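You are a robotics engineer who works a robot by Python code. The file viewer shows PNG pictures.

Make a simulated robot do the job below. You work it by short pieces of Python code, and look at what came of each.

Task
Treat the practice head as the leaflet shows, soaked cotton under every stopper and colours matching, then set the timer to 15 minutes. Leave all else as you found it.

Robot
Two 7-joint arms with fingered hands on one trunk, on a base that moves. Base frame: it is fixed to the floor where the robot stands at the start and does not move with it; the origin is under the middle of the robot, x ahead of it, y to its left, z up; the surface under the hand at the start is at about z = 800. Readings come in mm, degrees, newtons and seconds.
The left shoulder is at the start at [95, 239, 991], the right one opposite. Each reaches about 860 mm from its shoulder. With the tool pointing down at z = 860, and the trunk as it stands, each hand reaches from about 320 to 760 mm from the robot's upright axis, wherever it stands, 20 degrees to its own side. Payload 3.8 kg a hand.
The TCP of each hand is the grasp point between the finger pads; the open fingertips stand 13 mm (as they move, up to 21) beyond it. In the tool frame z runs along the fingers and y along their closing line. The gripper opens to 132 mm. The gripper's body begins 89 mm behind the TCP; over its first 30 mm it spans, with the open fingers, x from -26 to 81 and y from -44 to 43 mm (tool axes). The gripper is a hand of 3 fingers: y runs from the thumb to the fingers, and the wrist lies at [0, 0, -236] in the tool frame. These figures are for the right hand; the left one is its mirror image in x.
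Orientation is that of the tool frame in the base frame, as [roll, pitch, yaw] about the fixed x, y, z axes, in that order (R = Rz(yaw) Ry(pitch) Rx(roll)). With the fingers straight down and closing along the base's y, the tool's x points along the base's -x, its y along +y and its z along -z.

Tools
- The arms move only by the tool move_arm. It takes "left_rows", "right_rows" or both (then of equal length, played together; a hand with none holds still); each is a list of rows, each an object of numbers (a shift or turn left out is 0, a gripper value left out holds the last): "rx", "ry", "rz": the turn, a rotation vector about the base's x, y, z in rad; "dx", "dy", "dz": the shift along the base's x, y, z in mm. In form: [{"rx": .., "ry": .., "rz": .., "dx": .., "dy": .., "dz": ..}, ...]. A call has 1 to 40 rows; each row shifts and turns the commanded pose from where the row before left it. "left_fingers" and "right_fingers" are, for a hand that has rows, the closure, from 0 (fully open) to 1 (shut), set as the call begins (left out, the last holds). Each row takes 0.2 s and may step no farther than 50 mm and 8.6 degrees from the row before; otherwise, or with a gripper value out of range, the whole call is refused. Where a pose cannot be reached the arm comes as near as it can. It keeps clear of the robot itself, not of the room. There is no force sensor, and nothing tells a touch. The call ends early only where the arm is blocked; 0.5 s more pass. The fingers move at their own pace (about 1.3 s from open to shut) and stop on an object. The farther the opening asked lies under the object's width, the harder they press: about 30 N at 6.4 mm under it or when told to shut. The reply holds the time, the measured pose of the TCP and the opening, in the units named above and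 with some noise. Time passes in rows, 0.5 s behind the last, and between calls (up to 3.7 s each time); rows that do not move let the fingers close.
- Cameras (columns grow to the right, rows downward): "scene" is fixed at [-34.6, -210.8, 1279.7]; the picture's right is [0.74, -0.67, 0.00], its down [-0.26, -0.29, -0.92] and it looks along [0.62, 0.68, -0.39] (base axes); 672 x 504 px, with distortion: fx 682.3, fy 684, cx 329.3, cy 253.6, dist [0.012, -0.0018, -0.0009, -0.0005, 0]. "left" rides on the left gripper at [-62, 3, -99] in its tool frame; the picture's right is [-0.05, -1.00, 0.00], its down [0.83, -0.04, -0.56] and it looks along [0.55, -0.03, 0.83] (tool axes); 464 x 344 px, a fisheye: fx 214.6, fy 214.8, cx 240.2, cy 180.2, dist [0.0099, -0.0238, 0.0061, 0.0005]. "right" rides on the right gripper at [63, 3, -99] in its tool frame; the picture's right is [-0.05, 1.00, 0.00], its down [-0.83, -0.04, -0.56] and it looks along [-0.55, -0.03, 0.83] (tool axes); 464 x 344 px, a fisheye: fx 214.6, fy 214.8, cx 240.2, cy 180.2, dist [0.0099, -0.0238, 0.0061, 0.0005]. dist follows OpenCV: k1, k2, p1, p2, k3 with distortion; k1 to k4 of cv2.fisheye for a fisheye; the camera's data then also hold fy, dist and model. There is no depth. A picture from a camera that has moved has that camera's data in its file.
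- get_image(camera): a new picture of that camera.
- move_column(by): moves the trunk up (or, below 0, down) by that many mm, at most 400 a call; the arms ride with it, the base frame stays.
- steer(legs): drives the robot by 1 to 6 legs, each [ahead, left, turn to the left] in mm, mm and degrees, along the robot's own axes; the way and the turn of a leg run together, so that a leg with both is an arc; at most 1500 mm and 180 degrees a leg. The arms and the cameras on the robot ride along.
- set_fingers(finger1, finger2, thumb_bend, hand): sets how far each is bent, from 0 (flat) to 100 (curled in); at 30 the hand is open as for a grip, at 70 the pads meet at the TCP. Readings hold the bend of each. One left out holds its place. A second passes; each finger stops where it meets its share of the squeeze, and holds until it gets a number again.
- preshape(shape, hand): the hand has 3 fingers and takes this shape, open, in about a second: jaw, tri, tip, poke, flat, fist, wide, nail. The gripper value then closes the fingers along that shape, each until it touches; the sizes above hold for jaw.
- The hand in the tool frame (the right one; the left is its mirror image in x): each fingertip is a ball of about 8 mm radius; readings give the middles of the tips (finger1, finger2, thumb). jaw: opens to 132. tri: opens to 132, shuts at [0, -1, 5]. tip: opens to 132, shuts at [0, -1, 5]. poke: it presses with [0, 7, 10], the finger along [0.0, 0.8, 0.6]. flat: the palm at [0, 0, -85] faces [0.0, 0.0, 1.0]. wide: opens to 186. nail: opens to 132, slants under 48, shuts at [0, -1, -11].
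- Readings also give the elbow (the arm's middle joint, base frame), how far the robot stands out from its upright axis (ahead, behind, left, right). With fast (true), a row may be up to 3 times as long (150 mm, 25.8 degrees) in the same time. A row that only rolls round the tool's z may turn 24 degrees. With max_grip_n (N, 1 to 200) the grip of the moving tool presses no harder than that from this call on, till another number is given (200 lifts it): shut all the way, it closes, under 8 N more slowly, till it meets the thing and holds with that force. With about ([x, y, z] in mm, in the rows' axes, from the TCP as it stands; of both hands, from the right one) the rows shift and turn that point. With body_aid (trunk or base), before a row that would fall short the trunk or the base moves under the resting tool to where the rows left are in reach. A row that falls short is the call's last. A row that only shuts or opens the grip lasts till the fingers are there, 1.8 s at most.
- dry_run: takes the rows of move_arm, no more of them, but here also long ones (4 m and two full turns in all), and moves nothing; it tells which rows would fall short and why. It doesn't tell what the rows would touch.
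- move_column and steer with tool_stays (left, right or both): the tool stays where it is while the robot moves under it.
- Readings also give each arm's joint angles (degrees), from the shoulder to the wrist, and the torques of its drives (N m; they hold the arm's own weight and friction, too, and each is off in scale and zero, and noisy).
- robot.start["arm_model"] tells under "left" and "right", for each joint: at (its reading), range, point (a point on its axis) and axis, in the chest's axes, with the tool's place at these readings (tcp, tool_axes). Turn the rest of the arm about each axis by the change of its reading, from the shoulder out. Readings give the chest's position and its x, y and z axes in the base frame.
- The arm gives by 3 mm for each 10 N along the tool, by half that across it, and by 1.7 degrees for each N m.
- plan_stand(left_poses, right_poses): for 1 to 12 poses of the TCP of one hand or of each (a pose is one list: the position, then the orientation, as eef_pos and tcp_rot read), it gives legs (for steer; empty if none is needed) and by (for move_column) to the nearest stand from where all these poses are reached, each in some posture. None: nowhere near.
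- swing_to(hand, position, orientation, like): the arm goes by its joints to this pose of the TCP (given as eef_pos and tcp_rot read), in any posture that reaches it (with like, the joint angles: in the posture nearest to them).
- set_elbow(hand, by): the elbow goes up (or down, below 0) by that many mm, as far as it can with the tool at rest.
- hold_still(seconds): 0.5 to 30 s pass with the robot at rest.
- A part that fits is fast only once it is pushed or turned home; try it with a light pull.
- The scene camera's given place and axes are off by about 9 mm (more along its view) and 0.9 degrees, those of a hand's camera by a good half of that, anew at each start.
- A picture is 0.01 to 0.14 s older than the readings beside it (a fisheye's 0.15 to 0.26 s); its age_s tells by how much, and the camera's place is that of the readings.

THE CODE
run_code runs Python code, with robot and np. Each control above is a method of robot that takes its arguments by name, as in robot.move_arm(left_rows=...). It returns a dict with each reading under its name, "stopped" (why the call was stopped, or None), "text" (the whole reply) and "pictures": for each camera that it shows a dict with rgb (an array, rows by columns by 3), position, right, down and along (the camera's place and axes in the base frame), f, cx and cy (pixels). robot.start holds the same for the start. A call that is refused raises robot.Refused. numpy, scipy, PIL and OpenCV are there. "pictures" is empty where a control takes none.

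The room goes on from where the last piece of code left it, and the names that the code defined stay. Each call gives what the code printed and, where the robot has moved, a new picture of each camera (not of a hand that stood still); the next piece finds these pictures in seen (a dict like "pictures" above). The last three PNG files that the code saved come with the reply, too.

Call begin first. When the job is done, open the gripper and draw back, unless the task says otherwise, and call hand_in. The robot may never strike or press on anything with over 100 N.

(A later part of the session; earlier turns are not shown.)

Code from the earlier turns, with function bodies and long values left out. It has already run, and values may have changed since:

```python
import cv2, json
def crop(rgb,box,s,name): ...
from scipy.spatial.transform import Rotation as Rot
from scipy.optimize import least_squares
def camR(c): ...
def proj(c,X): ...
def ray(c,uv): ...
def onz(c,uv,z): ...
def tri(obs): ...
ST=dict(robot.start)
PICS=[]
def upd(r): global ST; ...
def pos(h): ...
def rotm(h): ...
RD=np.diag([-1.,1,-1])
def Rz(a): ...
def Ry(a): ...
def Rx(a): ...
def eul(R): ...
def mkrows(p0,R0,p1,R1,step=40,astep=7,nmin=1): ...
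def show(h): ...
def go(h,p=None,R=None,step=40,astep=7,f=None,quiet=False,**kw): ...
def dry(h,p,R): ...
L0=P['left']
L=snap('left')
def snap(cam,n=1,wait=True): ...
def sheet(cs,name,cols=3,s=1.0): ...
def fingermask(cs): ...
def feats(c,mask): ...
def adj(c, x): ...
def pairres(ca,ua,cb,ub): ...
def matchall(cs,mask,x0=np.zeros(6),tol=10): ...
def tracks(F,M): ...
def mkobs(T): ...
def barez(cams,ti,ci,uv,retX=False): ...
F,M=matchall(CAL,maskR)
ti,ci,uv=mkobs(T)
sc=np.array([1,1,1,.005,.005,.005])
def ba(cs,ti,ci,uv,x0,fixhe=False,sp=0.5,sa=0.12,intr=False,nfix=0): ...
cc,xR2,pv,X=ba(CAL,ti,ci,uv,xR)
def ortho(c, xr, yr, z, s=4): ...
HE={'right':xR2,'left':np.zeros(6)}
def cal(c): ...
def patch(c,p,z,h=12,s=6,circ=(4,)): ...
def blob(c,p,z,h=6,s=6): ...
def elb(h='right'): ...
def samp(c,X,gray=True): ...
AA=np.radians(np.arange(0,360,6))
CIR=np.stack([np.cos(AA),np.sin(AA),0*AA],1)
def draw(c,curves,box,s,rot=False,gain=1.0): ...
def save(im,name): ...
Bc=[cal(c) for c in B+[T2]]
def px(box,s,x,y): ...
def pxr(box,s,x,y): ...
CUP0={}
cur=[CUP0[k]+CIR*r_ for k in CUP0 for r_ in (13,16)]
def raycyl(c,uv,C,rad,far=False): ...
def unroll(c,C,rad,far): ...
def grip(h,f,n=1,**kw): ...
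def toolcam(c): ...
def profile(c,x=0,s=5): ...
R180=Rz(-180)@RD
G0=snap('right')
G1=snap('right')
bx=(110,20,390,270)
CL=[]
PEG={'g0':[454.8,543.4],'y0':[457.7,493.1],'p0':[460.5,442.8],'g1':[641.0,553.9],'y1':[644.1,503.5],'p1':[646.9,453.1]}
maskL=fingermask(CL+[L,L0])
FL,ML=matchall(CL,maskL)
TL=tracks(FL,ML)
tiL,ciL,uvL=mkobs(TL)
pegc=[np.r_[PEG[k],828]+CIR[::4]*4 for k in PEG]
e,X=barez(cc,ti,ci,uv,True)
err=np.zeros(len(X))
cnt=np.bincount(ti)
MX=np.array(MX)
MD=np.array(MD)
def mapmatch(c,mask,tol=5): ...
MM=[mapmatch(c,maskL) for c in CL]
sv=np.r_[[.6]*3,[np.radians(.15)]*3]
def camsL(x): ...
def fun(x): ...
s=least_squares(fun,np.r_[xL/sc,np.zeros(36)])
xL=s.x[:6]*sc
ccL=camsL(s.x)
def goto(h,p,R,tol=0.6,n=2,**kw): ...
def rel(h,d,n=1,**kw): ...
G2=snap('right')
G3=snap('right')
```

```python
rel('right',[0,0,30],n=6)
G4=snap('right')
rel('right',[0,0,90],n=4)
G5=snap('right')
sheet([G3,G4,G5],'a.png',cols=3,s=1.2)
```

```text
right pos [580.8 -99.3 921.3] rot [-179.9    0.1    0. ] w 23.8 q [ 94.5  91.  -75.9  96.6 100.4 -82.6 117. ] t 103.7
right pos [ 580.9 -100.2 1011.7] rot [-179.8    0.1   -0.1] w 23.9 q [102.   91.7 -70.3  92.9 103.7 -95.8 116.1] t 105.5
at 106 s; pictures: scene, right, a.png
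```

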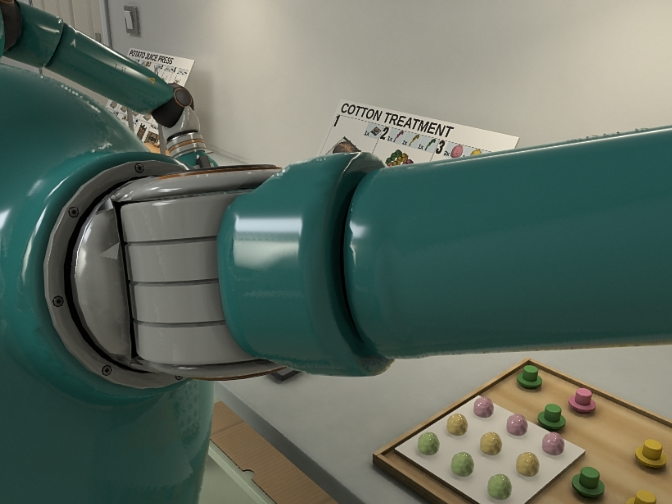

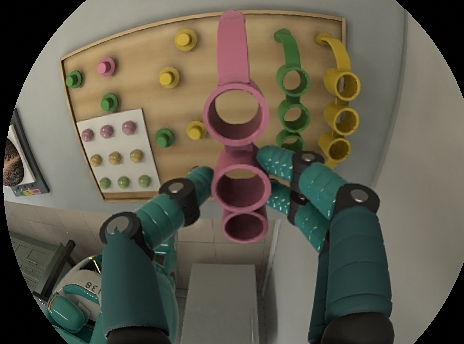

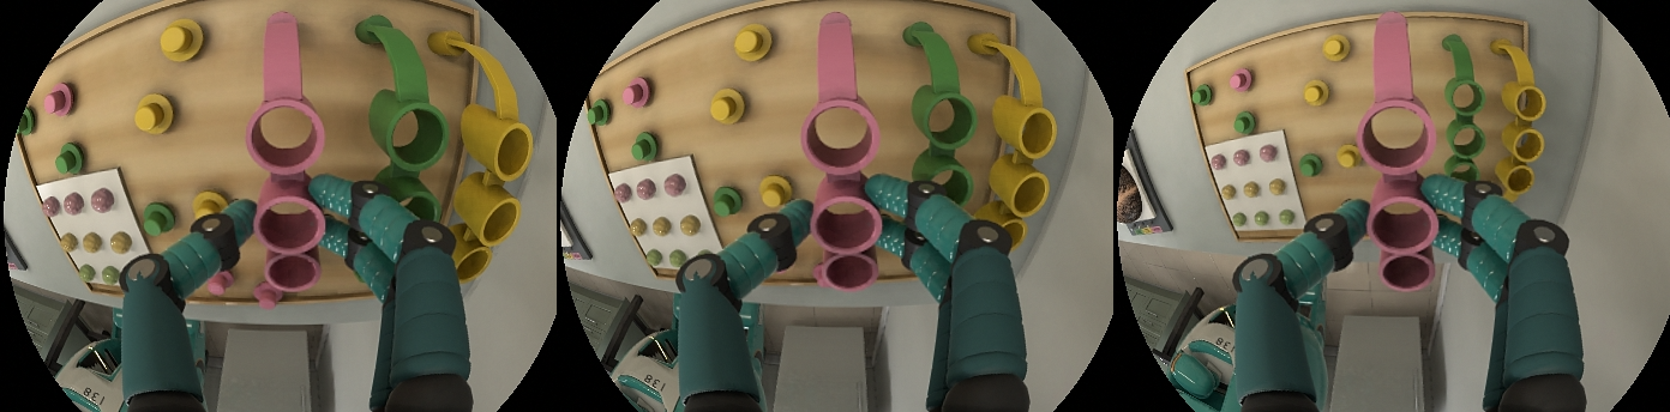

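```python
YAW=np.degrees(np.arctan2(10.4,186.3)); print(YAW)
RH=Rz(YAW)@RD
go('right',[560,50,1010],Rz(-90)@RD,step=30,astep=6)
go('right',[550,250,1010],RH,step=30,astep=6)
CEN={k:(np.array(PEG[k+'0'])+PEG[k+'1'])/2 for k in 'gyp'}; print(CEN)
go('right',np.r_[CEN['p'],985],RH,step=30)
go('left',[548,640,890],Rx(-25)@Rz(93)@RD)
A1=snap('right'); A2=snap('left')
# feet of the bands as they stood in the tray
def footc(C,dx,z0,z1,r_=7.5): return [np.r_[C[0]+dx,C[1],z]+CIR[::3]*r_ for z in (z0,z1)]
cf=[f for k in 'pg' for dx in (-93.3,93.3) for f in footc(CUP0[k,1],dx,806,830)]
save(draw(Bc[2],cf,(110,120,340,240),6,rot=True),'a.png')
sheet([np.rot90(A1['rgb'],2),np.rot90(A2['rgb'],2)],'b.png',cols=2,s=1.8)
```

```text
3.195159866083187
right pos [ 560.    52.5 1008.5] rot [179.9   0.2  90.4] w 23.5 q [103.2  78.7 -65.5 107.3 103.2 -96.6  53.2] t 109.7
right pos [ 548.8  247.9 1011.5] rot [-180.    -0.1 -177. ] w 23.5 q [ 110.5   48.9  -62.2  101.1  100.2 -101.6  -14.8] t 113.2
{'g': array([547.9 , 548.65]), 'y': array([550.9, 498.3]), 'p': array([553.7 , 447.95])}
right pos [554.9 447.5 983.5] rot [-179.9   -0.1 -177. ] w 23.5 q [119.4  15.1 -67.6  68.4  94.2 -98.1 -13.6] t 115.2
left pos [550.6 641.8 889.2] rot [178.8 -25.1 -87.2] w 131.8 q [-46.5 129.4  45.4  93.8 -36.5  55.5   6.6] t 116.1
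at 117 s; pictures: scene, right, left, a.png, b.png
```

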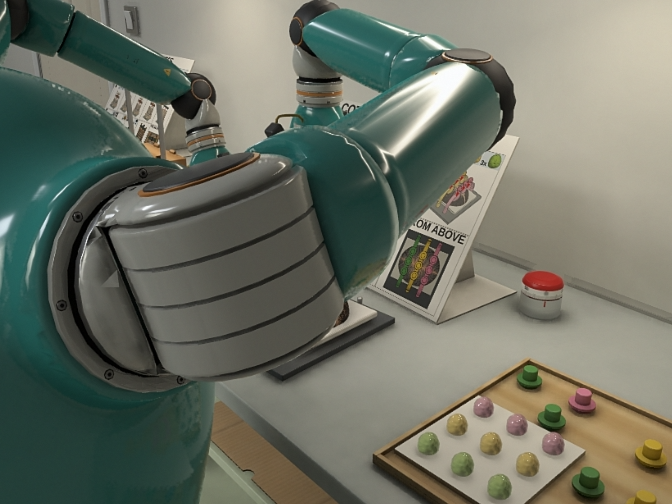

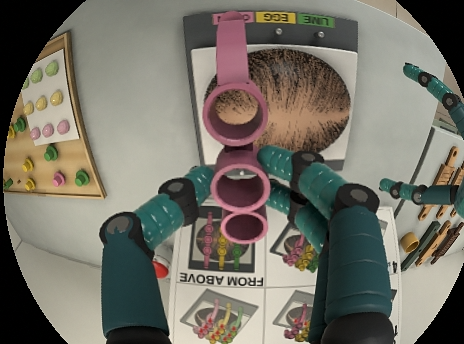

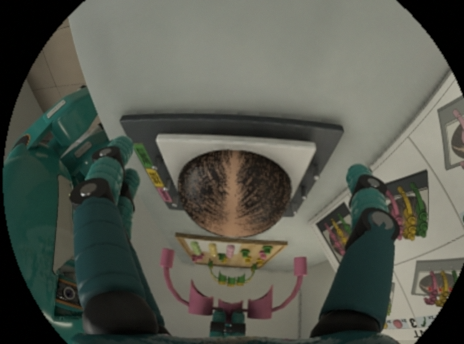

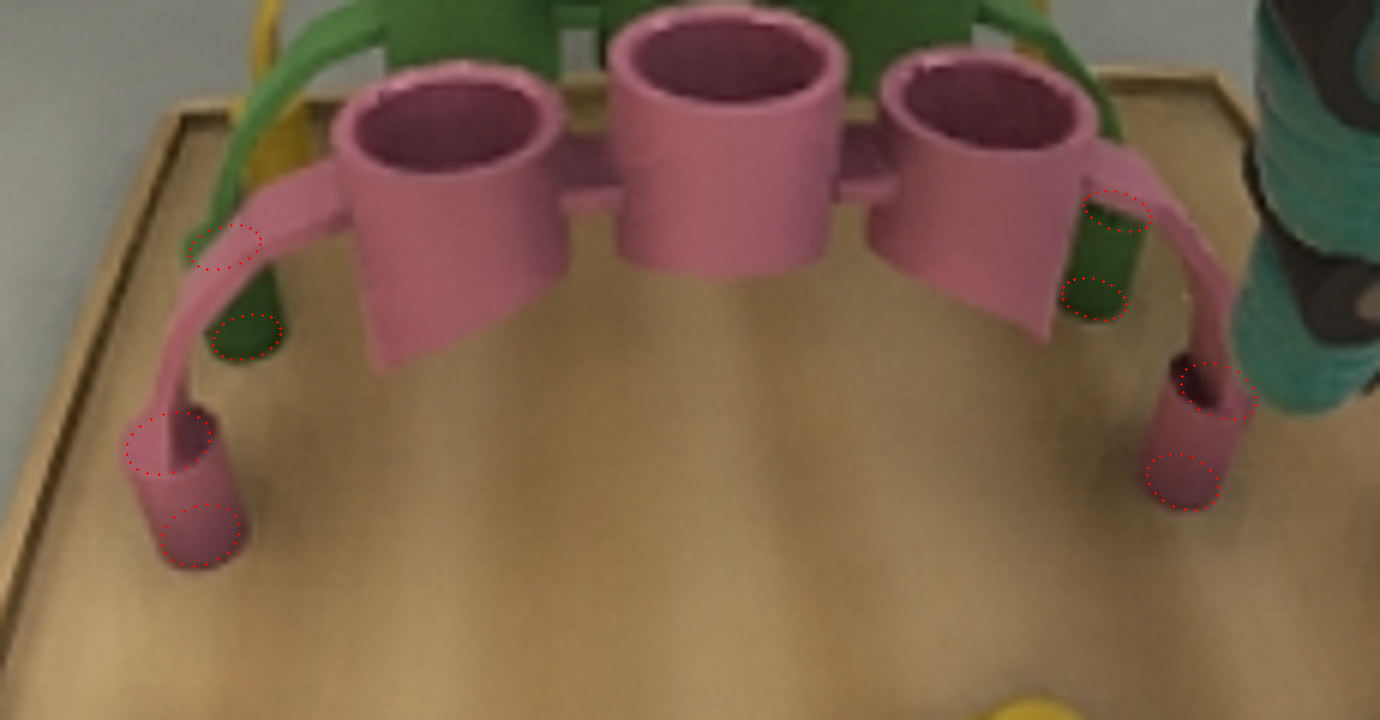

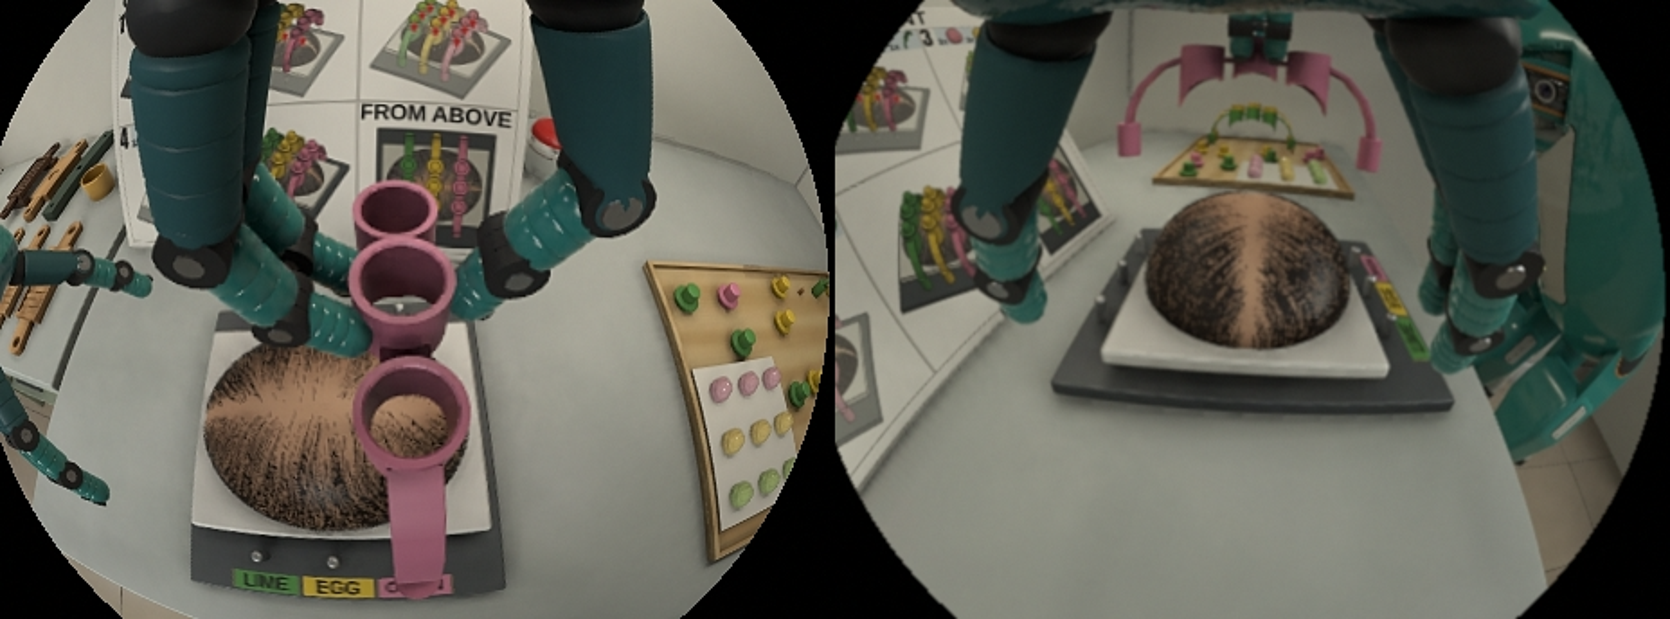

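```python
from scipy.ndimage import map_coordinates
def localize(c,verbose=True):
    mask=np.ones((344,464),np.uint8)
    m=mapmatch(c,mask,tol=4); c0=cal(c)
    svv=np.r_[[1.5]*3,[np.radians(.2)]*3]
    if len(m)<12: print('few',len(m)); return c0
    def fun(x):
        e=(proj(adj(c0,x*svv),m[:,:3])-m[:,3:]).ravel()/0.4
        return np.r_[np.sign(e)*np.sqrt(np.log1p(e*e))*0.7,x]
    s=least_squares(fun,np.zeros(6)); c1=adj(c0,s.x*svv)
    e=np.linalg.norm(proj(c1,m[:,:3])-m[:,3:],axis=1)
    if 'tcp' in c:
        dR=camR(c1)@camR(c0).T; c1['tcp2']=c1['position']+dR@(c['tcp']-c0['position']); c1['R2']=dR@c['R']
        if verbose: print(c['cam'],'inl',(e<1).sum(),'/',len(m),'tcp shift',c1['tcp2']-c['tcp'],'rot',np.degrees(Rot.from_matrix(dR).as_rotvec()))
    return c1
def edgefind(c,u,n,rng=3.0,sign=0):
    if 'fs' not in c: c['fs']=cv2.GaussianBlur(np.asarray(c['rgb']).astype(np.float32),(0,0),0.6)
    ts=np.arange(-rng-.5,rng+.51,.25); Q=u[:,None,:]+ts[None,:,None]*n[:,None,:]
    V=np.stack([map_coordinates(c['fs'][...,k],[Q[...,1],Q[...,0]],order=1,mode='nearest') for k in range(3)],-1)
    D=V[:,4:]-V[:,:-4]; tt=ts[2:-2]
    g=np.sqrt(D.mean(2)**2*1.0+((D-D.mean(2,keepdims=True))**2).sum(2)*2)
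    if sign: g=g*(np.sign(D.mean(2))==sign)
    gw=g*np.exp(-0.5*(tt/rng)**2)
    j=np.clip(gw.argmax(1),1,len(tt)-2); i=np.arange(len(u))
    w=np.clip(g-0.7*g[i,j][:,None],0,None)*(abs(tt[None]-tt[j][:,None])<1.1)+1e-9
    return (w*tt).sum(1)/w.sum(1), g[i,j]
def circ(C,r_,a=AA): 
    d=np.stack([np.cos(a),np.sin(a),0*a],1); return np.array(C)+d*r_, np.stack([-np.sin(a),np.cos(a),0*a],1)
def cylsil(C,r_,z0,z1,camp,n=6,bottom=True):
    a=np.arctan2(camp[1]-C[1],camp[0]-C[0]); d=np.hypot(camp[1]-C[1],camp[0]-C[0]); b=np.arccos(min(1,r_/d)); Ps=[];Ts=[]
    for aa in (a+b,a-b):
        for z in np.linspace(z0+3,z1-3,n): Ps.append([C[0]+r_*np.cos(aa),C[1]+r_*np.sin(aa),z]); Ts.append([0,0,1])
    if bottom:
        p_,t_=circ([C[0],C[1],z0],r_,a+np.linspace(-.8,.8,7)); Ps+=list(p_); Ts+=list(t_)
    return np.array(Ps),np.array(Ts,float)
HB={'p':90.5,'g':90.5,'y':98.5}
def bandpts(k,c,p,R,feet=True):
    camp=R.T@(c['position']-p); Ps=[];Ts=[];Sg=[]
    if c['cam']=='right' or not feet:
        for C in ([-38,0,-7.5],[0,0,0],[38,0,-7.5]):
            for r_ in (13,16):
                a,b=circ(C,r_,AA[::2]); Ps.append(a);Ts.append(b)
    if c['cam']=='right' and feet:
        for x,z in ((-72,-27),(-79,-35),(-85,-44),(-89,-52)):
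            for y in (-SW,SW):
                for dz in (-1,0,1): Ps.append([[x,y,z*(HB[k]-24)/66.5+dz]]);Ts.append([[-.6,0,-.8]])
    if c['cam']=='left' and feet:
        for x in (-93.2,93.2):
            a,b=cylsil([x,0],8.5,-HB[k],-HB[k]+24,camp); Ps+= [a,a];Ts+=[b,b]
    return np.concatenate(Ps),np.concatenate(Ts)
SW=7.5
def fitmodel(cams,ptsfn,p,R,rngs=(6,4,3,2,1.5),prior=(5,5,5,4,4,4)):
    p0,R0=p.copy(),R.copy(); x=np.zeros(6); pri=np.array(prior,float)
    pose=lambda x:(p0+x[:3],Rot.from_rotvec(np.radians(x[3:])).as_matrix()@R0)
    for rng in rngs:
        p,R=pose(x); D=[]
        for c in cams:
            Pm,Tm=ptsfn(c,p,R); Xw=p+Pm@R.T; u=proj(c,Xw); t=proj(c,Xw+0.1*Tm@R.T)-u; t/=np.linalg.norm(t,axis=1)[:,None]; n=np.stack([t[:,1],-t[:,0]],1)
            d,g=edgefind(c,u,n,rng); ok=(g>5)&(u[:,0]>3)&(u[:,0]<460)&(u[:,1]>3)&(u[:,1]<340)
            D.append((c,Pm[ok],n[ok],(u+n*d[:,None])[ok]))
        def fun(x):
            p,R=pose(x); e=np.concatenate([((proj(c,p+Pm@R.T)-q)*n).sum(1) for c,Pm,n,q in D])/max(0.5,rng/4)
            return np.r_[np.sign(e)*np.sqrt(np.log1p(e*e)),x/pri]
        x=least_squares(fun,x).x
    p,R=pose(x); res=[round(float(np.median(abs(((proj(c,p+Pm@R.T)-q)*n).sum(1)))),2) for c,Pm,n,q in D]
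    return p,R,res
def bandcheck(k,p=None,R=None,pic=True):
    global a1,a2,BP,BR
    a1=localize(snap('right')); a2=localize(snap('left',wait=False))
    tp=a1.get('tcp2',a1['tcp']); tR=a1.get('R2',a1['R'])
    if p is None: p=tp+tR@INH[0]; R=tR@INH[1]
    BP,BR,res=fitmodel([a1,a2],lambda c,p,R:bandpts(k,c,p,R),p,R,rngs=(4,3,2,2,1.5,1.5))
    INH[0]=tR.T@(BP-tp); INH[1]=tR.T@BR
    ft=[BP+BR@np.array([x,0,-HB[k]]) for x in (-93.3,93.3)]
    print('band',BP,'rpy',np.array(eul(BR)),'res',res,'inhand',INH[0],np.array(eul(RD@INH[1])))
    print('feet - pegs',ft[0]-np.r_[PEG[k+'0'],832],ft[1]-np.r_[PEG[k+'1'],832])
    if pic:
        pg=[(np.r_[PEG[k+j],828]+CIR[::6]*4,3) for j in '01']
        i1=draw(a1,[BP+bandpts(k,a1,BP,BR)[0]@BR.T]+pg,(170,0,310,250),3,rot=True,gain=1.2)
        i2=draw(a2,[BP+bandpts(k,a2,BP,BR)[0]@BR.T]+pg,(110,140,360,328),4,rot=True,gain=1.4)
        save(np.hstack([i1,i2[:750]]),'a.png')
    return ft
INH=[np.array([0.5,0.3,-4.5]),RD.T.copy()]
go('right',np.r_[CEN['p'],935],RH,step=15)
ft=bandcheck('p')
```

```text
right pos [554.7 447.8 935.3] rot [-180.    -0.1 -176.6] w 23.5 q [115.5  14.8 -71.3  70.5  92.  -93.4 -13.3] t 118.3
right inl 233 / 244 tcp shift [-1.02 -0.47 -1.16] rot [0.01 0.02 0.09]
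left inl 45 / 56 tcp shift [-0.86  0.76 -0.12] rot [-0.05  0.03 -0.06]
band [555.14 448.98 941.29] rpy [1.2  0.2  4.72] res [0.37, 0.41] inhand [-1.55  1.77 -7.26] [ 1.09 -0.02  1.22]
feet - pegs [ 1.18  0.37 19.14] [ 0.75  5.41 18.48]
at 119 s; pictures: scene, right, a.png
```

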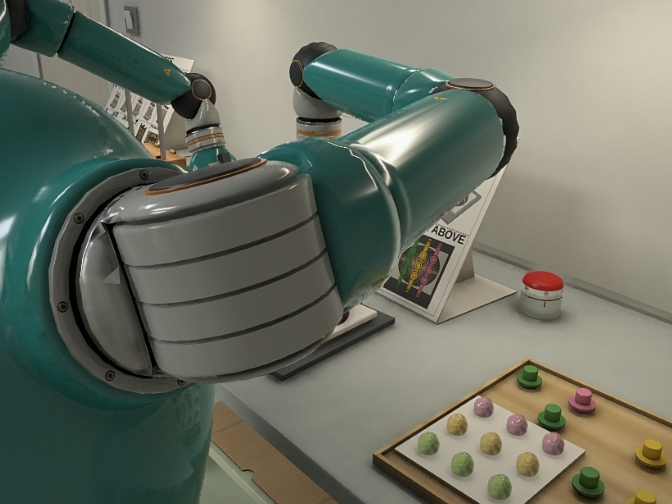

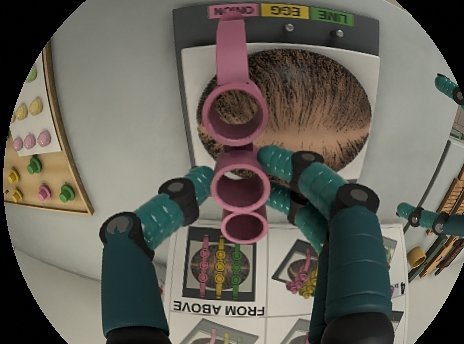

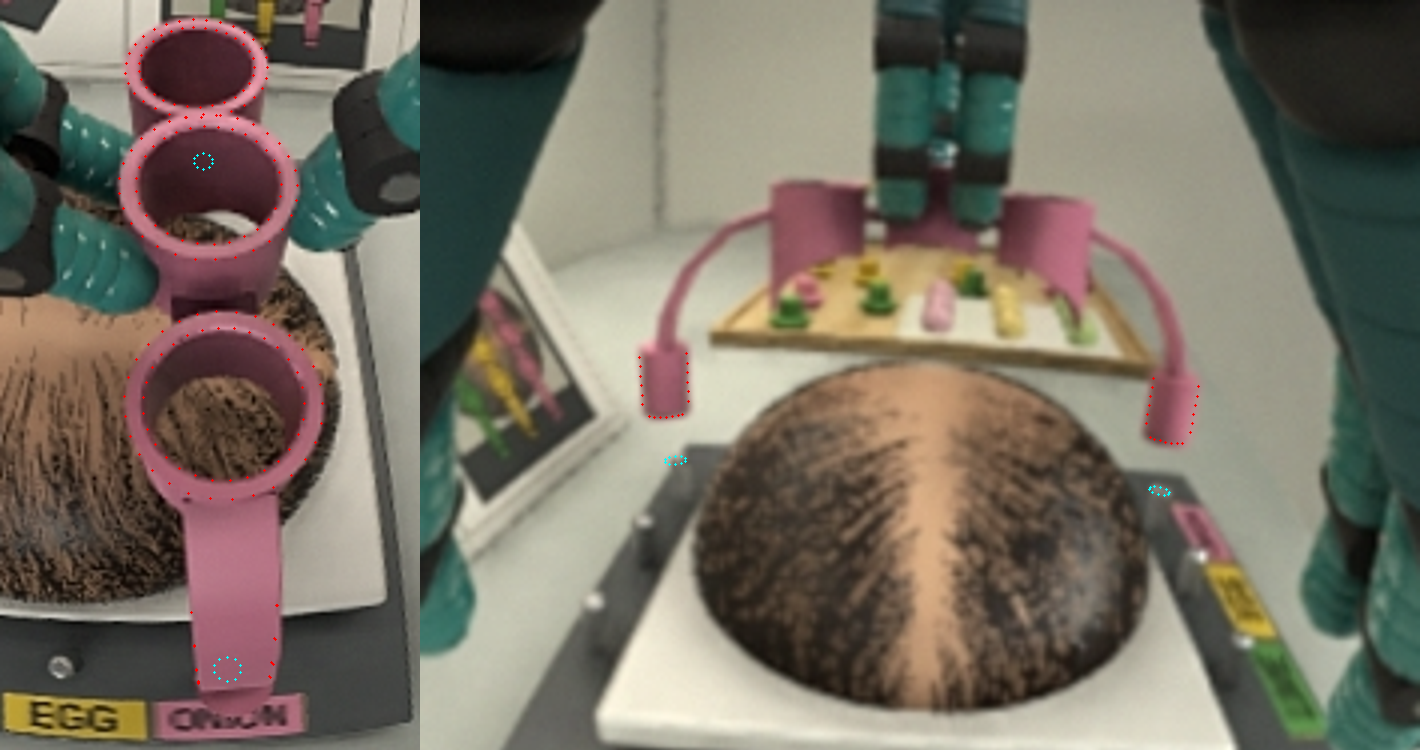

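```python
for nm,c in (('G0',G0),('G1',G1),('G2',G2),('G3',G3),('G4',G4),('G5',G5),('A1',A1)):
    c_=cal(c)
    if nm in('G0','G1','G2'): p=CUP0['p',1].copy()+[0,-1.5*(nm=='G2'),0]; R=Rz(180)
    else: p=c['tcp']+c['R']@INH[0]; R=c['R']@INH[1]
    p,R,res=fitmodel([c_],lambda c,p,R:bandpts('p',c,p,R),p,R,rngs=(4,3,2,2,1.5,1.5))
    print(nm,p,np.array(eul(R)),res,'inhand',c['R'].T@(p-c['tcp']),np.array(eul(RD@c['R'].T@R)))
# free circle fits of rims in the current picture
c=a1
for C in ([-38,0,-7.5],[0,0,0],[38,0,-7.5]):
    for r_ in (13,16):
        Pm,Tm=circ(C,r_); Xw=BP+Pm@BR.T; u=proj(c,Xw); t=proj(c,Xw+.1*Tm@BR.T)-u; t/=np.linalg.norm(t,axis=1)[:,None]; n=np.stack([t[:,1],-t[:,0]],1)
        d,g=edgefind(c,u,n,1.5); rr=ray(c,u+n*d[:,None])@BR; o=BR.T@(c['position']-BP); q=o+rr*((C[2]-o[2])/rr[:,2])[:,None]
        s=least_squares(lambda x:np.hypot(q[:,0]-x[0],q[:,1]-x[1])-x[2],[C[0],0,r_],loss='cauchy',f_scale=.15); print(C,r_,s.x,np.median(abs(s.fun)).round(2))
```

```text
G0 [ 581.44 -103.3   898.25] [   0.05    0.83 -179.83] [0.21] inhand [ 0.85  2.69 51.15] [0.05 0.93 0.67]
G1 [ 581.53 -102.93  898.19] [   0.1     0.76 -179.89] [0.31] inhand [ 0.73  2.57 22.2 ] [0.2  0.76 0.01]
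G2 [ 581.69 -104.16  898.69] [   0.2     0.82 -179.69] [0.38] inhand [ 0.16  4.45 -6.9 ] [0.3  0.92 0.11]
G3 [ 581.65 -101.93  898.86] [   1.14    0.68 -179.69] [0.36] inhand [ 0.15  1.91 -7.16] [1.24 0.68 0.31]
G4 [ 580.64 -102.17  928.15] [   0.44    0.7  -178.88] [0.33] inhand [-0.28  2.95 -7.06] [0.54 0.79 1.12]
G5 [ 581.6  -101.15 1019.39] [   0.55    0.87 -178.7 ] [0.36] inhand [ 0.48  0.83 -7.99] [0.65 0.96 1.3 ]
A1 [554.76 448.83 991.17] [0.65 0.89 4.04] [0.36] inhand [ 0.14  0.34 -6.77] [0.65 0.79 1.04]
[-38, 0, -7.5] 13 [-38.33   0.13  12.86] 0.12
[-38, 0, -7.5] 16 [-38.02  -0.15  16.04] 0.07
[0, 0, 0] 13 [-0.12 -0.09 12.85] 0.06
[0, 0, 0] 16 [ 0.48  0.01 16.15] 0.07
[38, 0, -7.5] 13 [37.79 -0.   12.85] 0.12
[38, 0, -7.5] 16 [38.42  0.04 16.07] 0.11
at 119 s; pictures: none, as the robot has not moved
```

```python
def relpose(h,d,rv,n=2,**kw):
    d=np.array(d,float)/n; rv=np.array(rv,float)/n
    r=upd(robot.move_arm(**{h+'_rows':[dict(dx=d[0],dy=d[1],dz=d[2],rx=rv[0],ry=rv[1],rz=rv[2])]*n},**kw)); show(h); return r
def bandservo(k,zfeet,g=np.array([.6,1,1]),n=2):
    rv=Rot.from_matrix(Rz(YAW)@BR.T).as_rotvec()*g; dR=Rot.from_rotvec(rv).as_matrix()
    fc=BP+BR@np.array([0,0,-HB[k]]); tp=a1.get('tcp2',a1['tcp'])
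    newt=np.r_[CEN[k],zfeet]+dR@(tp-fc)
    print('delta',newt-tp,np.degrees(rv))
    return relpose('right',newt-tp,rv,n)
bandservo('p',837,n=3)
ft=bandcheck('p')
```

```text
delta [ -1.46  -1.83 -13.78] [-0.71 -0.28 -1.52]
right pos [551.7 445.4 921.7] rot [-179.3    0.2 -178.3] w 23.5 q [114.5  14.3 -72.2  70.9  90.9 -92.9 -11.1] t 119.8
right inl 212 / 225 tcp shift [-0.82 -0.97 -0.13] rot [-0.04  0.03  0.07]
left inl 39 / 50 tcp shift [-0.5   0.38 -0.22] rot [-0.03  0.02 -0.02]
band [553.22 447.86 927.23] rpy [ 0.42 -0.31  3.13] res [0.34, 0.27] inhand [-2.47  3.47 -6.  ] [ 1.17 -0.16  1.35]
feet - pegs [0.02 0.66 4.23] [-0.06  0.54  5.25]
at 120 s; pictures: scene, right, a.png
```

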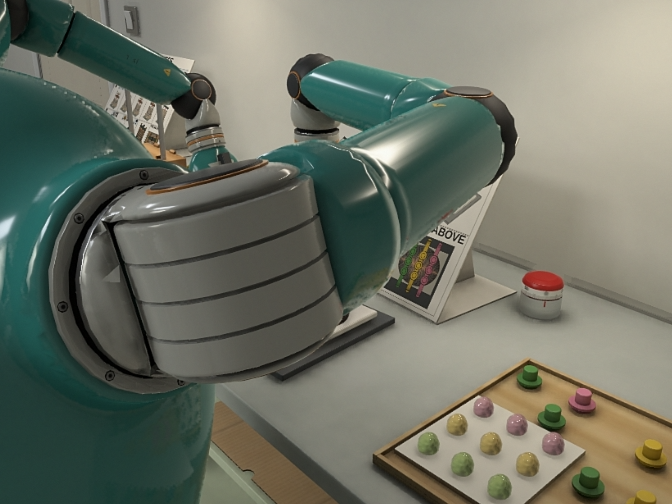

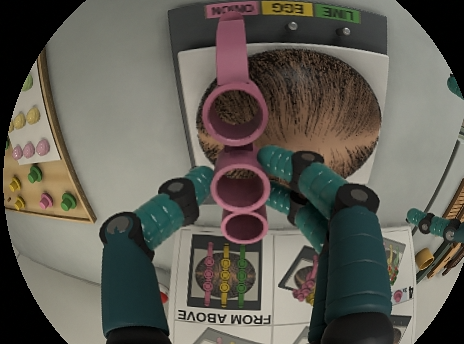

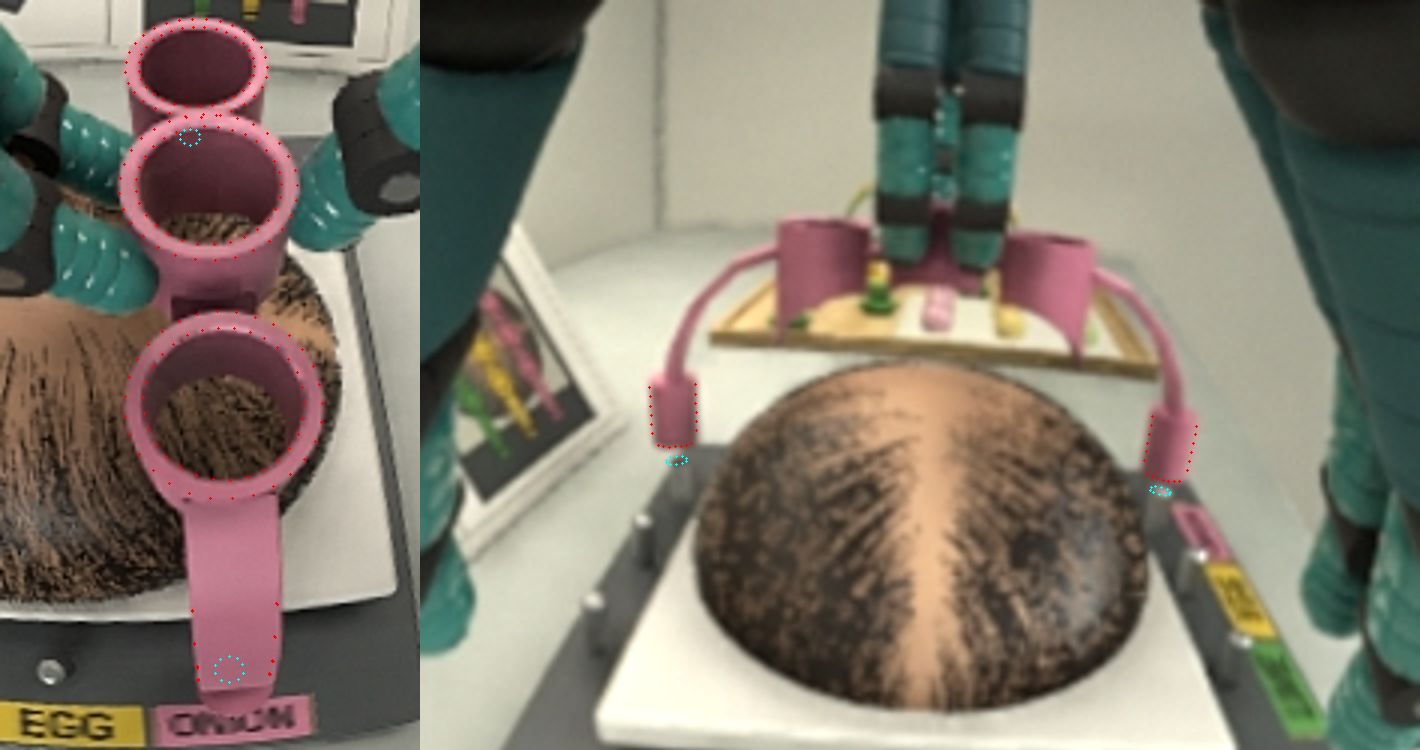

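```python
print(np.array([c['R'].T@(c['position']-c['tcp']) for c in PICS if c['cam']=='right' and 'tcp' in c][-24:]).T)
def tq(h='right'): print('torques',np.array(ST[h+'_joint torques']))
tq()
rel('right',[0,-0.3,-13],n=5); tq()
ft=bandcheck('p')
```

```text
[[  63.79   63.36   63.16   62.57   63.11   62.33   61.04   61.71   62.59   62.41   63.44   63.15   63.15   63.15   63.15   63.05   63.     62.52   62.8
    62.33   63.13   62.58   61.77   60.6 ]
 [   3.89    4.83    2.81    3.37    3.51    3.78    4.29    3.5     4.36    3.91    3.47    5.34    5.34    5.34    5.34    2.25    2.44    3.15    2.93
     4.03    2.23    1.57    3.32    4.8 ]
 [-100.03  -98.9   -99.31  -98.19  -99.27  -98.79  -99.38 -101.    -98.52  -99.1   -99.24  -97.73  -97.73  -97.73  -97.73  -99.71  -99.3   -99.21  -99.11
   -99.12  -99.91  -98.79 -100.18  -99.38]]
torques [12.47  6.91  7.3  -1.49  0.06  0.03  0.13]
right pos [552.6 444.8 907.6] rot [-179.2    0.1 -178.2] w 23.5 q [113.2  14.  -72.8  71.1  89.9 -91.9 -11.1] t 121.5
torques [12.46  5.97  7.14 -1.25  0.04  0.14  0.16]
right inl 181 / 190 tcp shift [ 0.66 -0.16 -0.71] rot [-0.07  0.05  0.06]
left inl 41 / 50 tcp shift [-1.01  0.57 -0.16] rot [-0.01  0.02 -0.02]
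band [553.41 447.13 914.02] rpy [1.29 0.61 3.11] res [0.34, 0.32] inhand [-0.45  2.29 -6.67] [2.06 0.74 1.26]
feet - pegs [-1.32  1.25 -7.45] [-1.4   1.08 -9.45]
at 122 s; pictures: scene, right, a.png
```

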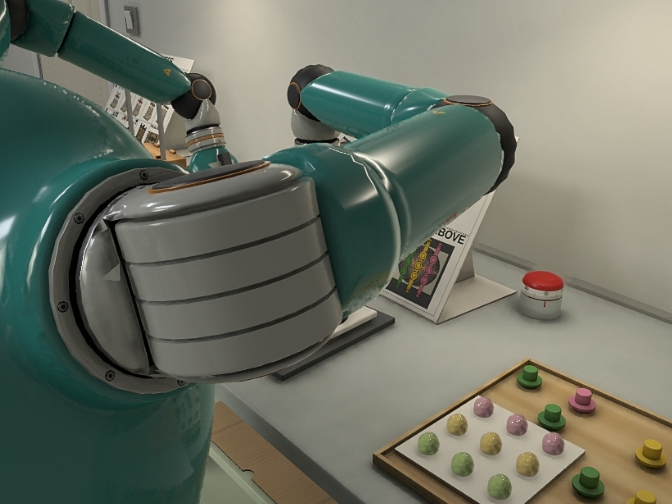

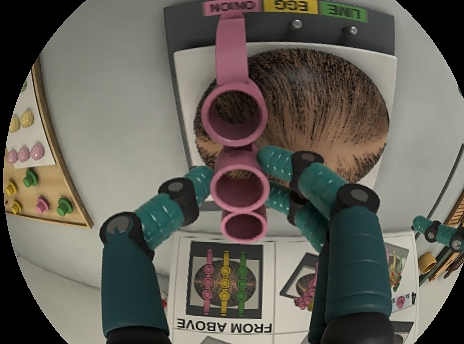

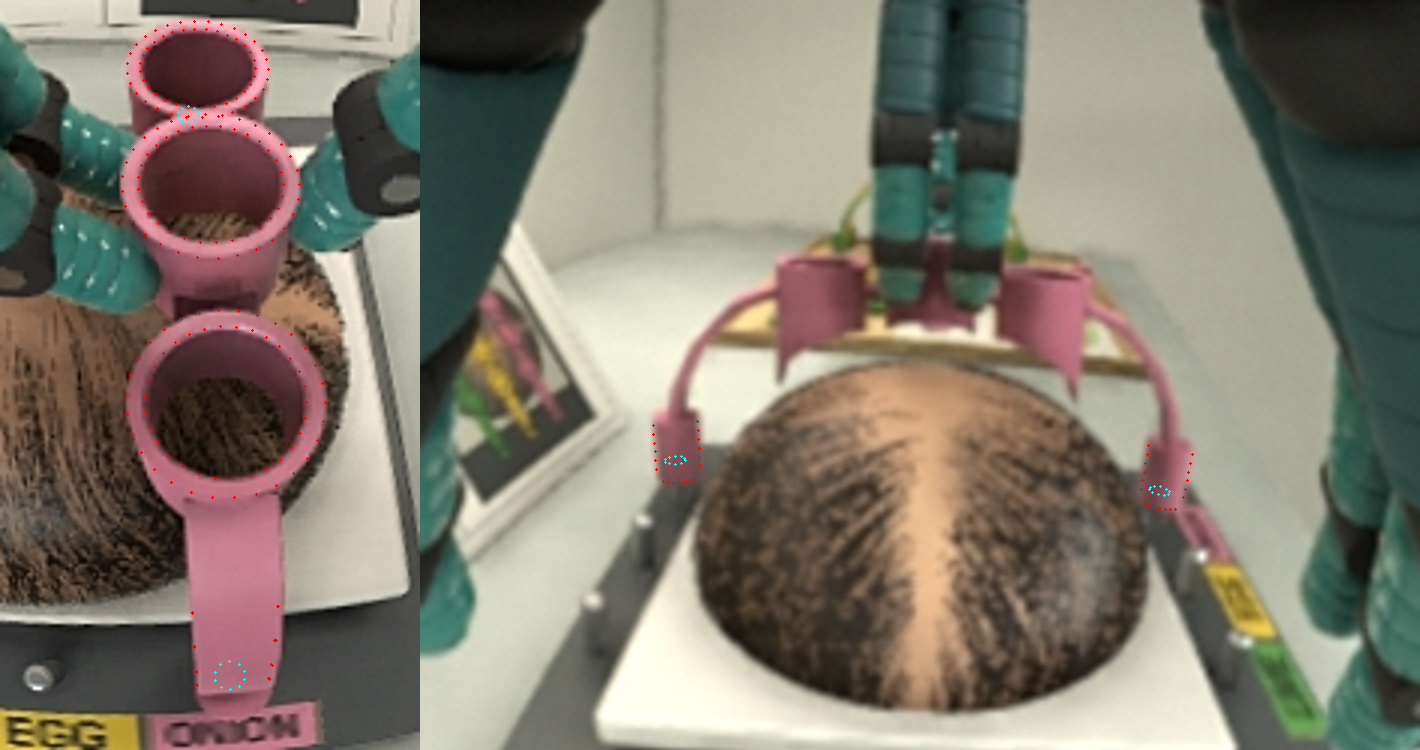

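```python
rel('right',[-0.5,0.9,-8],n=4); tq()
ft=bandcheck('p',pic=False)
rel('right',[0,0,-4],n=3); tq()
ft=bandcheck('p')
```

```text
right pos [551.9 444.7 899.9] rot [-179.3    0.2 -178.2] w 23.6 q [112.5  13.8 -73.2  71.2  89.3 -91.4 -10.9] t 123.2
torques [11.95  5.7   7.07 -1.11  0.01  0.18  0.1 ]
right inl 179 / 184 tcp shift [ 0.3  -0.63 -1.47] rot [-0.04  0.04  0.07]
left inl 42 / 52 tcp shift [-0.77  0.44 -0.2 ] rot [ 0.    0.02 -0.01]
band [553.03 447.42 906.57] rpy [1.34 0.38 3.21] res [0.32, 0.26] inhand [-0.97  3.2  -8.29] [2.18 0.52 1.34]
feet - pegs [ -1.34   1.48 -15.28] [ -1.43   1.61 -16.52]
right pos [552.1 445.5 896.6] rot [-179.3    0.2 -178.2] w 23.6 q [112.2  13.7 -73.4  71.2  89.  -91.1 -11. ] t 124.5
torques [11.45  6.51  6.55 -1.67 -0.12  0.17  0.09]
right inl 163 / 175 tcp shift [ 0.61 -0.05 -1.07] rot [ 0.02  0.03 -0.03]
left inl 42 / 53 tcp shift [-0.53  0.38 -0.13] rot [-0.01  0.01 -0.02]
band [553.33 446.77 903.2 ] rpy [1.62 0.22 3.23] res [0.36, 0.25] inhand [-0.6   1.62 -7.68] [2.3  0.37 1.46]
feet - pegs [ -0.8    1.26 -18.92] [ -0.9    1.46 -19.62]
at 125 s; pictures: scene, right, a.png
```

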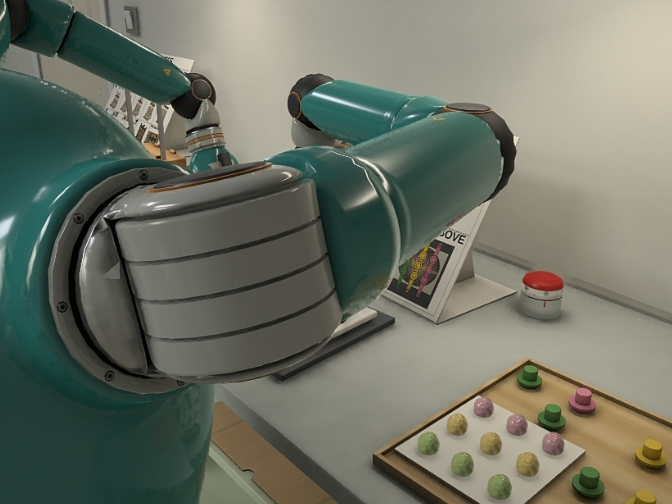

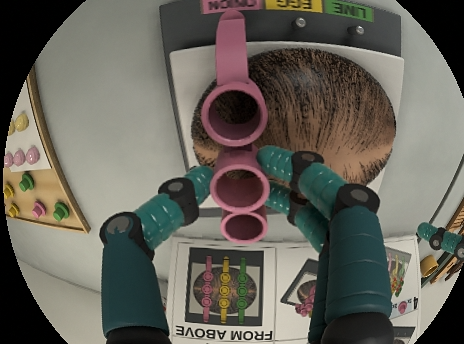

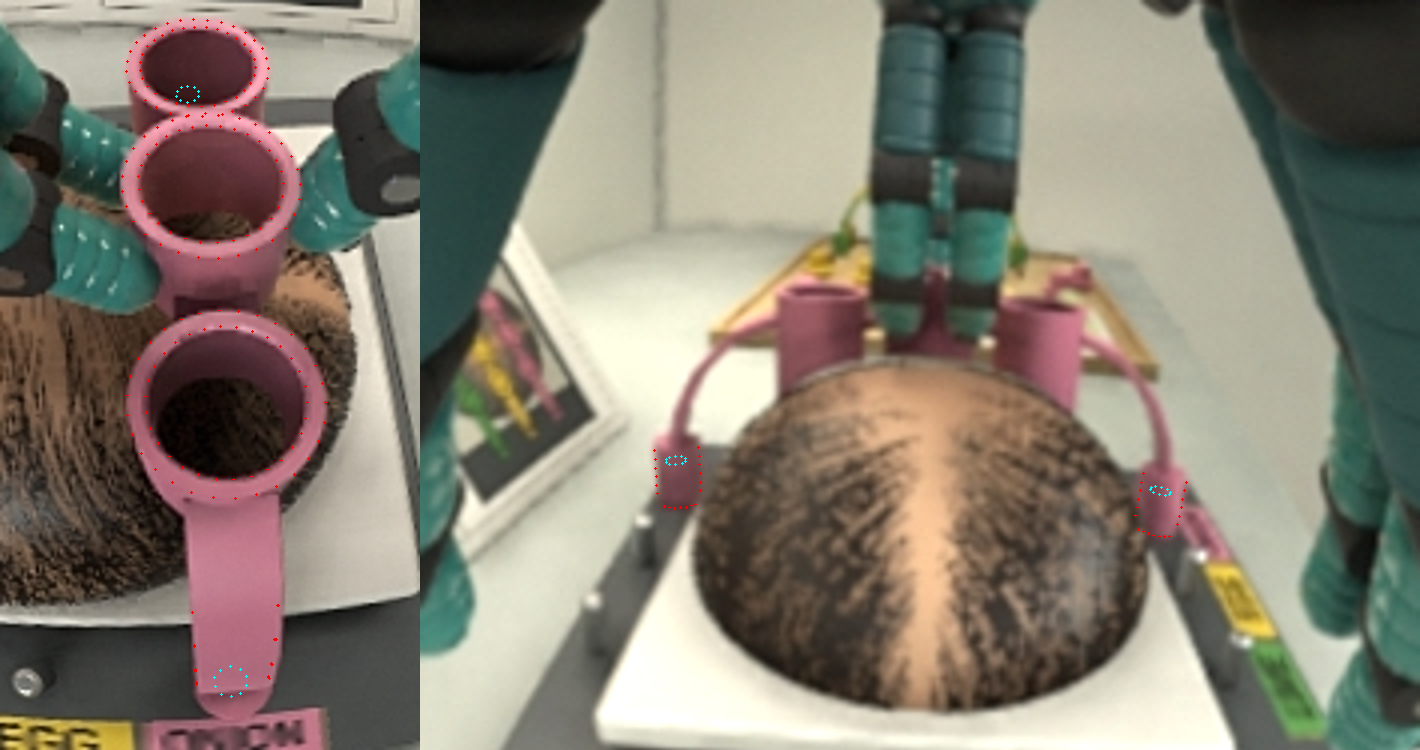

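```python
rel('right',[0.3,1.3,-2.5],n=3); tq()
ft=bandcheck('p',pic=False)
rel('right',[0,0.3,-3],n=3); tq()
ft=bandcheck('p')
```

```text
right pos [552.  446.2 897. ] rot [-179.2    0.1 -178.2] w 23.9 q [112.2  13.4 -73.4  70.7  88.9 -91.1 -11.1] t 125.8
torques [10.26  5.14  4.9  -2.   -0.28  0.46  0.07]
right inl 152 / 169 tcp shift [ 0.22  1.04 -0.21] rot [0.09 0.09 0.06]
left inl 43 / 53 tcp shift [-1.12  1.8   0.39] rot [-0.04  0.01 -0.02]
band [553.3  448.46 903.52] rpy [0.42 0.56 3.18] res [0.32, 0.28] inhand [-1.11  1.1  -6.74] [1.12 0.56 1.43]
feet - pegs [ -1.28   1.09 -18.06] [ -1.37   1.14 -19.88]
right pos [552.  446.2 896.6] rot [-179.3    0.3 -178.2] w 23.8 q [112.1  13.4 -73.4  70.9  88.8 -91.  -11. ] t 127.0
torques [ 8.89  4.76  4.14 -1.34 -0.21  0.48  0.14]
right inl 173 / 180 tcp shift [ 0.55 -1.3  -1.06] rot [ 0.05  0.01 -0.01]
left inl 47 / 57 tcp shift [-0.77  1.41  0.51] rot [-0.07  0.04  0.03]
band [553.2  448.47 903.22] rpy [0.53 0.35 3.18] res [0.29, 0.22] inhand [-0.9   3.46 -7.71] [1.18 0.62 1.4 ]
feet - pegs [ -1.05   1.31 -18.71] [ -1.14   1.36 -19.85]
at 128 s; pictures: scene, a.png
```

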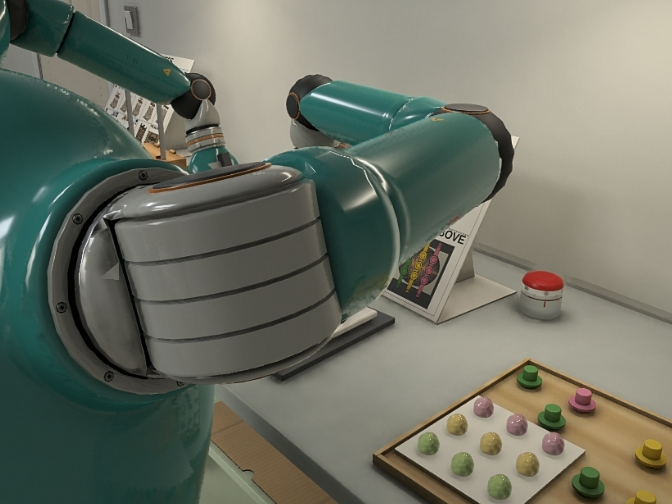

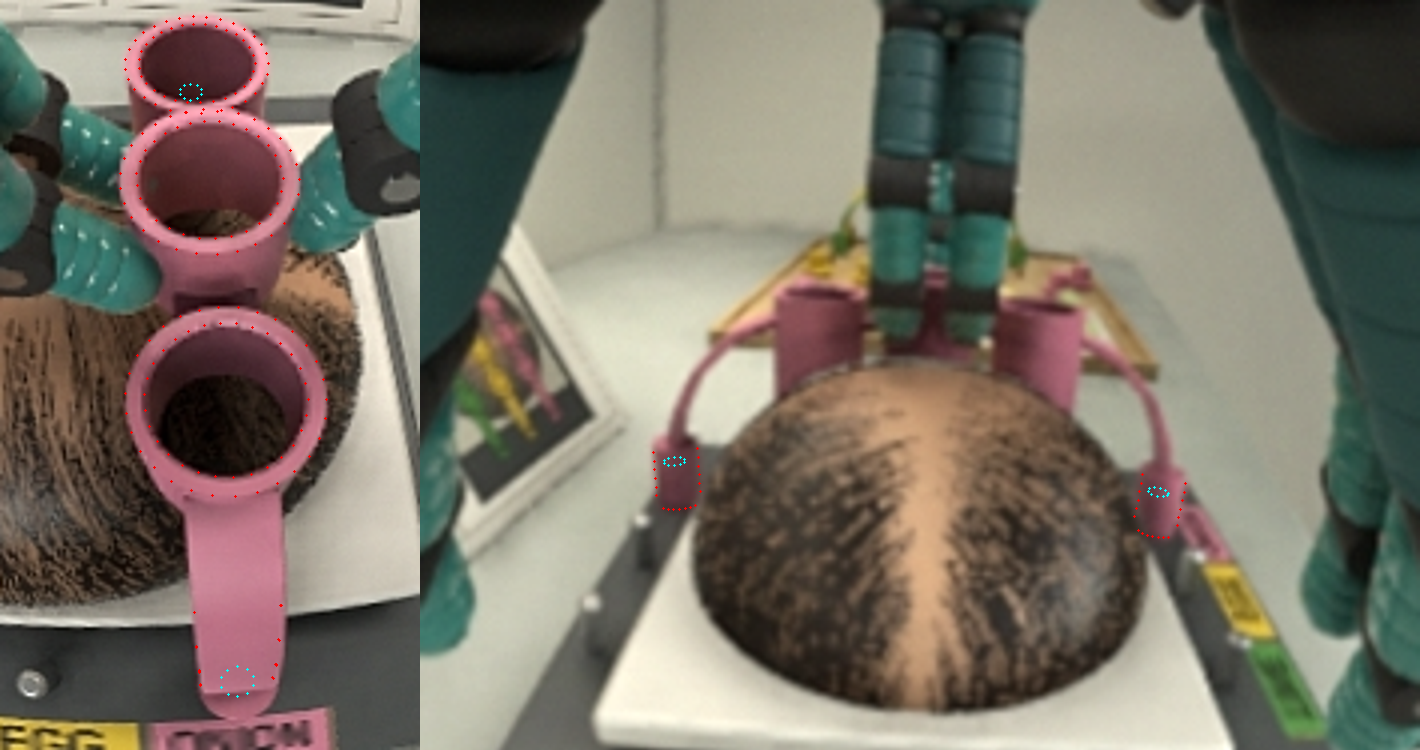

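```python
rel('right',[0,0,4.5],n=3); tq()
ft=bandcheck('p',pic=False)
rel('right',[0,0,2.5],n=3); tq()
ft=bandcheck('p',pic=False)
```

```text
right pos [551.9 446.4 897.1] rot [-179.1    0.2 -178.2] w 23.7 q [112.2  13.4 -73.3  70.8  88.8 -91.2 -10.9] t 128.3
torques [11.06  5.96  6.19 -1.26 -0.07  0.3   0.14]
right inl 159 / 169 tcp shift [ 0.03  0.13 -2.2 ] rot [0.07 0.03 0.09]
left inl 44 / 54 tcp shift [-0.63  1.19  0.16] rot [-0.06 -0.01  0.04]
band [553.16 448.74 903.37] rpy [0.19 0.21 3.14] res [0.33, 0.19] inhand [-1.34  2.05 -8.5 ] [1.02 0.37 1.26]
feet - pegs [ -0.85   1.11 -18.78] [ -0.93   1.04 -19.47]
right pos [552.6 446.8 898.1] rot [-179.2    0.1 -178.2] w 23.7 q [112.3  13.4 -73.2  70.5  89.  -91.3 -11.2] t 129.5
torques [12.77  6.74  7.23 -2.06 -0.23  0.25  0.07]
right inl 169 / 182 tcp shift [ 0.35  1.03 -0.55] rot [ 0.05 -0.02  0.05]
left inl 39 / 53 tcp shift [-0.61  1.23  0.11] rot [-0.02 -0.02  0.03]
band [554.31 448.94 904.29] rpy [0.09 0.89 3.17] res [0.33, 0.22] inhand [-1.21  0.99 -6.44] [0.85 1.1  1.54]
feet - pegs [ -0.76   1.05 -16.75] [ -0.87   1.07 -19.66]
at 130 s; pictures: scene
```

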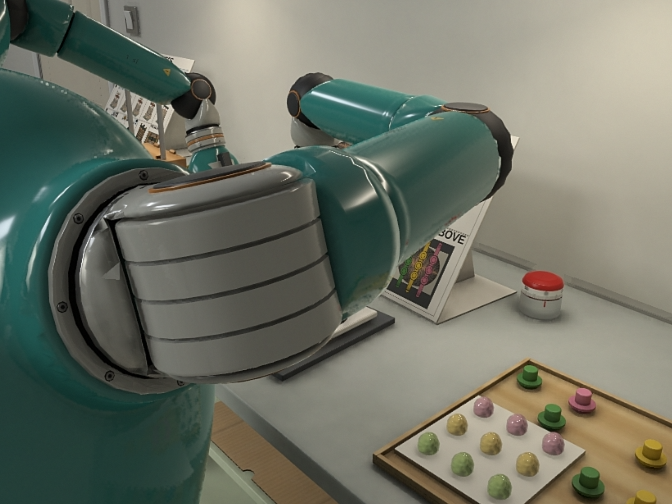

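```python
rel('right',[0,0,-7.5],n=5); tq()
ft=bandcheck('p',pic=False)
rel('right',[0,0,4.5],n=3); tq()
grip('right',0.66)
rel('right',[0,0,45],n=5)
grip('right',0.0)
go('right',[470,450,940],RH)
go('right',[425,448,850],Ry(-30)@RD,step=25)
V1=localize(snap('right'))
crop(np.rot90(V1['rgb'],2),(110,60,350,260),5,'a.png')
```

```text
right pos [551.7 446.3 895. ] rot [-179.3    0.3 -178.3] w 24.3 q [112.   13.4 -73.2  70.9  88.6 -91.1 -10.9] t 131.1
torques [ 9.04  5.02  4.12 -1.47 -0.2   0.51  0.12]
right inl 165 / 176 tcp shift [ 0.59 -0.68 -1.1 ] rot [-0.03 -0.01  0.05]
left inl 38 / 47 tcp shift [-1.04  1.66  0.3 ] rot [-0.04  0.03 -0.01]
band [553.21 448.4  903.17] rpy [0.5  0.38 3.17] res [0.32, 0.16] inhand [-1.06  2.63 -9.4 ] [1.23 0.67 1.43]
feet - pegs [ -1.08   1.2  -18.71] [ -1.17   1.2  -19.94]
right pos [551.8 446.6 895.5] rot [-179.2    0.3 -178.4] w 24.3 q [112.1  13.3 -73.2  70.6  88.7 -91.3 -11.1] t 132.4
torques [12.38  5.95  6.85 -2.04 -0.3   0.38  0.05]
w 44.6 tips [[11.5, 29.1, 5.1], [-11.5, 30.1, 5.1], [0.3, -31.6, 4.0]] bend [57.0, 57.0, 56.0]
right pos [553.1 447.2 940.7] rot [-179.2    0.2 -178.2] w 44.7 q [116.4  14.4 -71.4  70.2  92.5 -94.1 -11.3] t 135.1
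w 131.3 tips [[12.2, 73.6, 5.2], [-12.1, 74.0, 4.9], [0.2, -75.5, 3.7]] bend [30.0, 30.0, 30.0]
right pos [469.6 449.1 938.3] rot [-180.     0.4 -176.9] w 130.3 q [114.9  16.1 -69.9  89.1  92.3 -94.1   4.3] t 137.4
right pos [424.8 449.5 850.1] rot [-179.9   30.  -179.9] w 130.3 q [116.2   5.8 -89.  109.   62.6 -94.1  40. ] t 138.8
right inl 142 / 147 tcp shift [ 0.43  0.65 -1.66] rot [-0.12 -0.02  0.15]
at 139 s; pictures: scene, right, a.png
```

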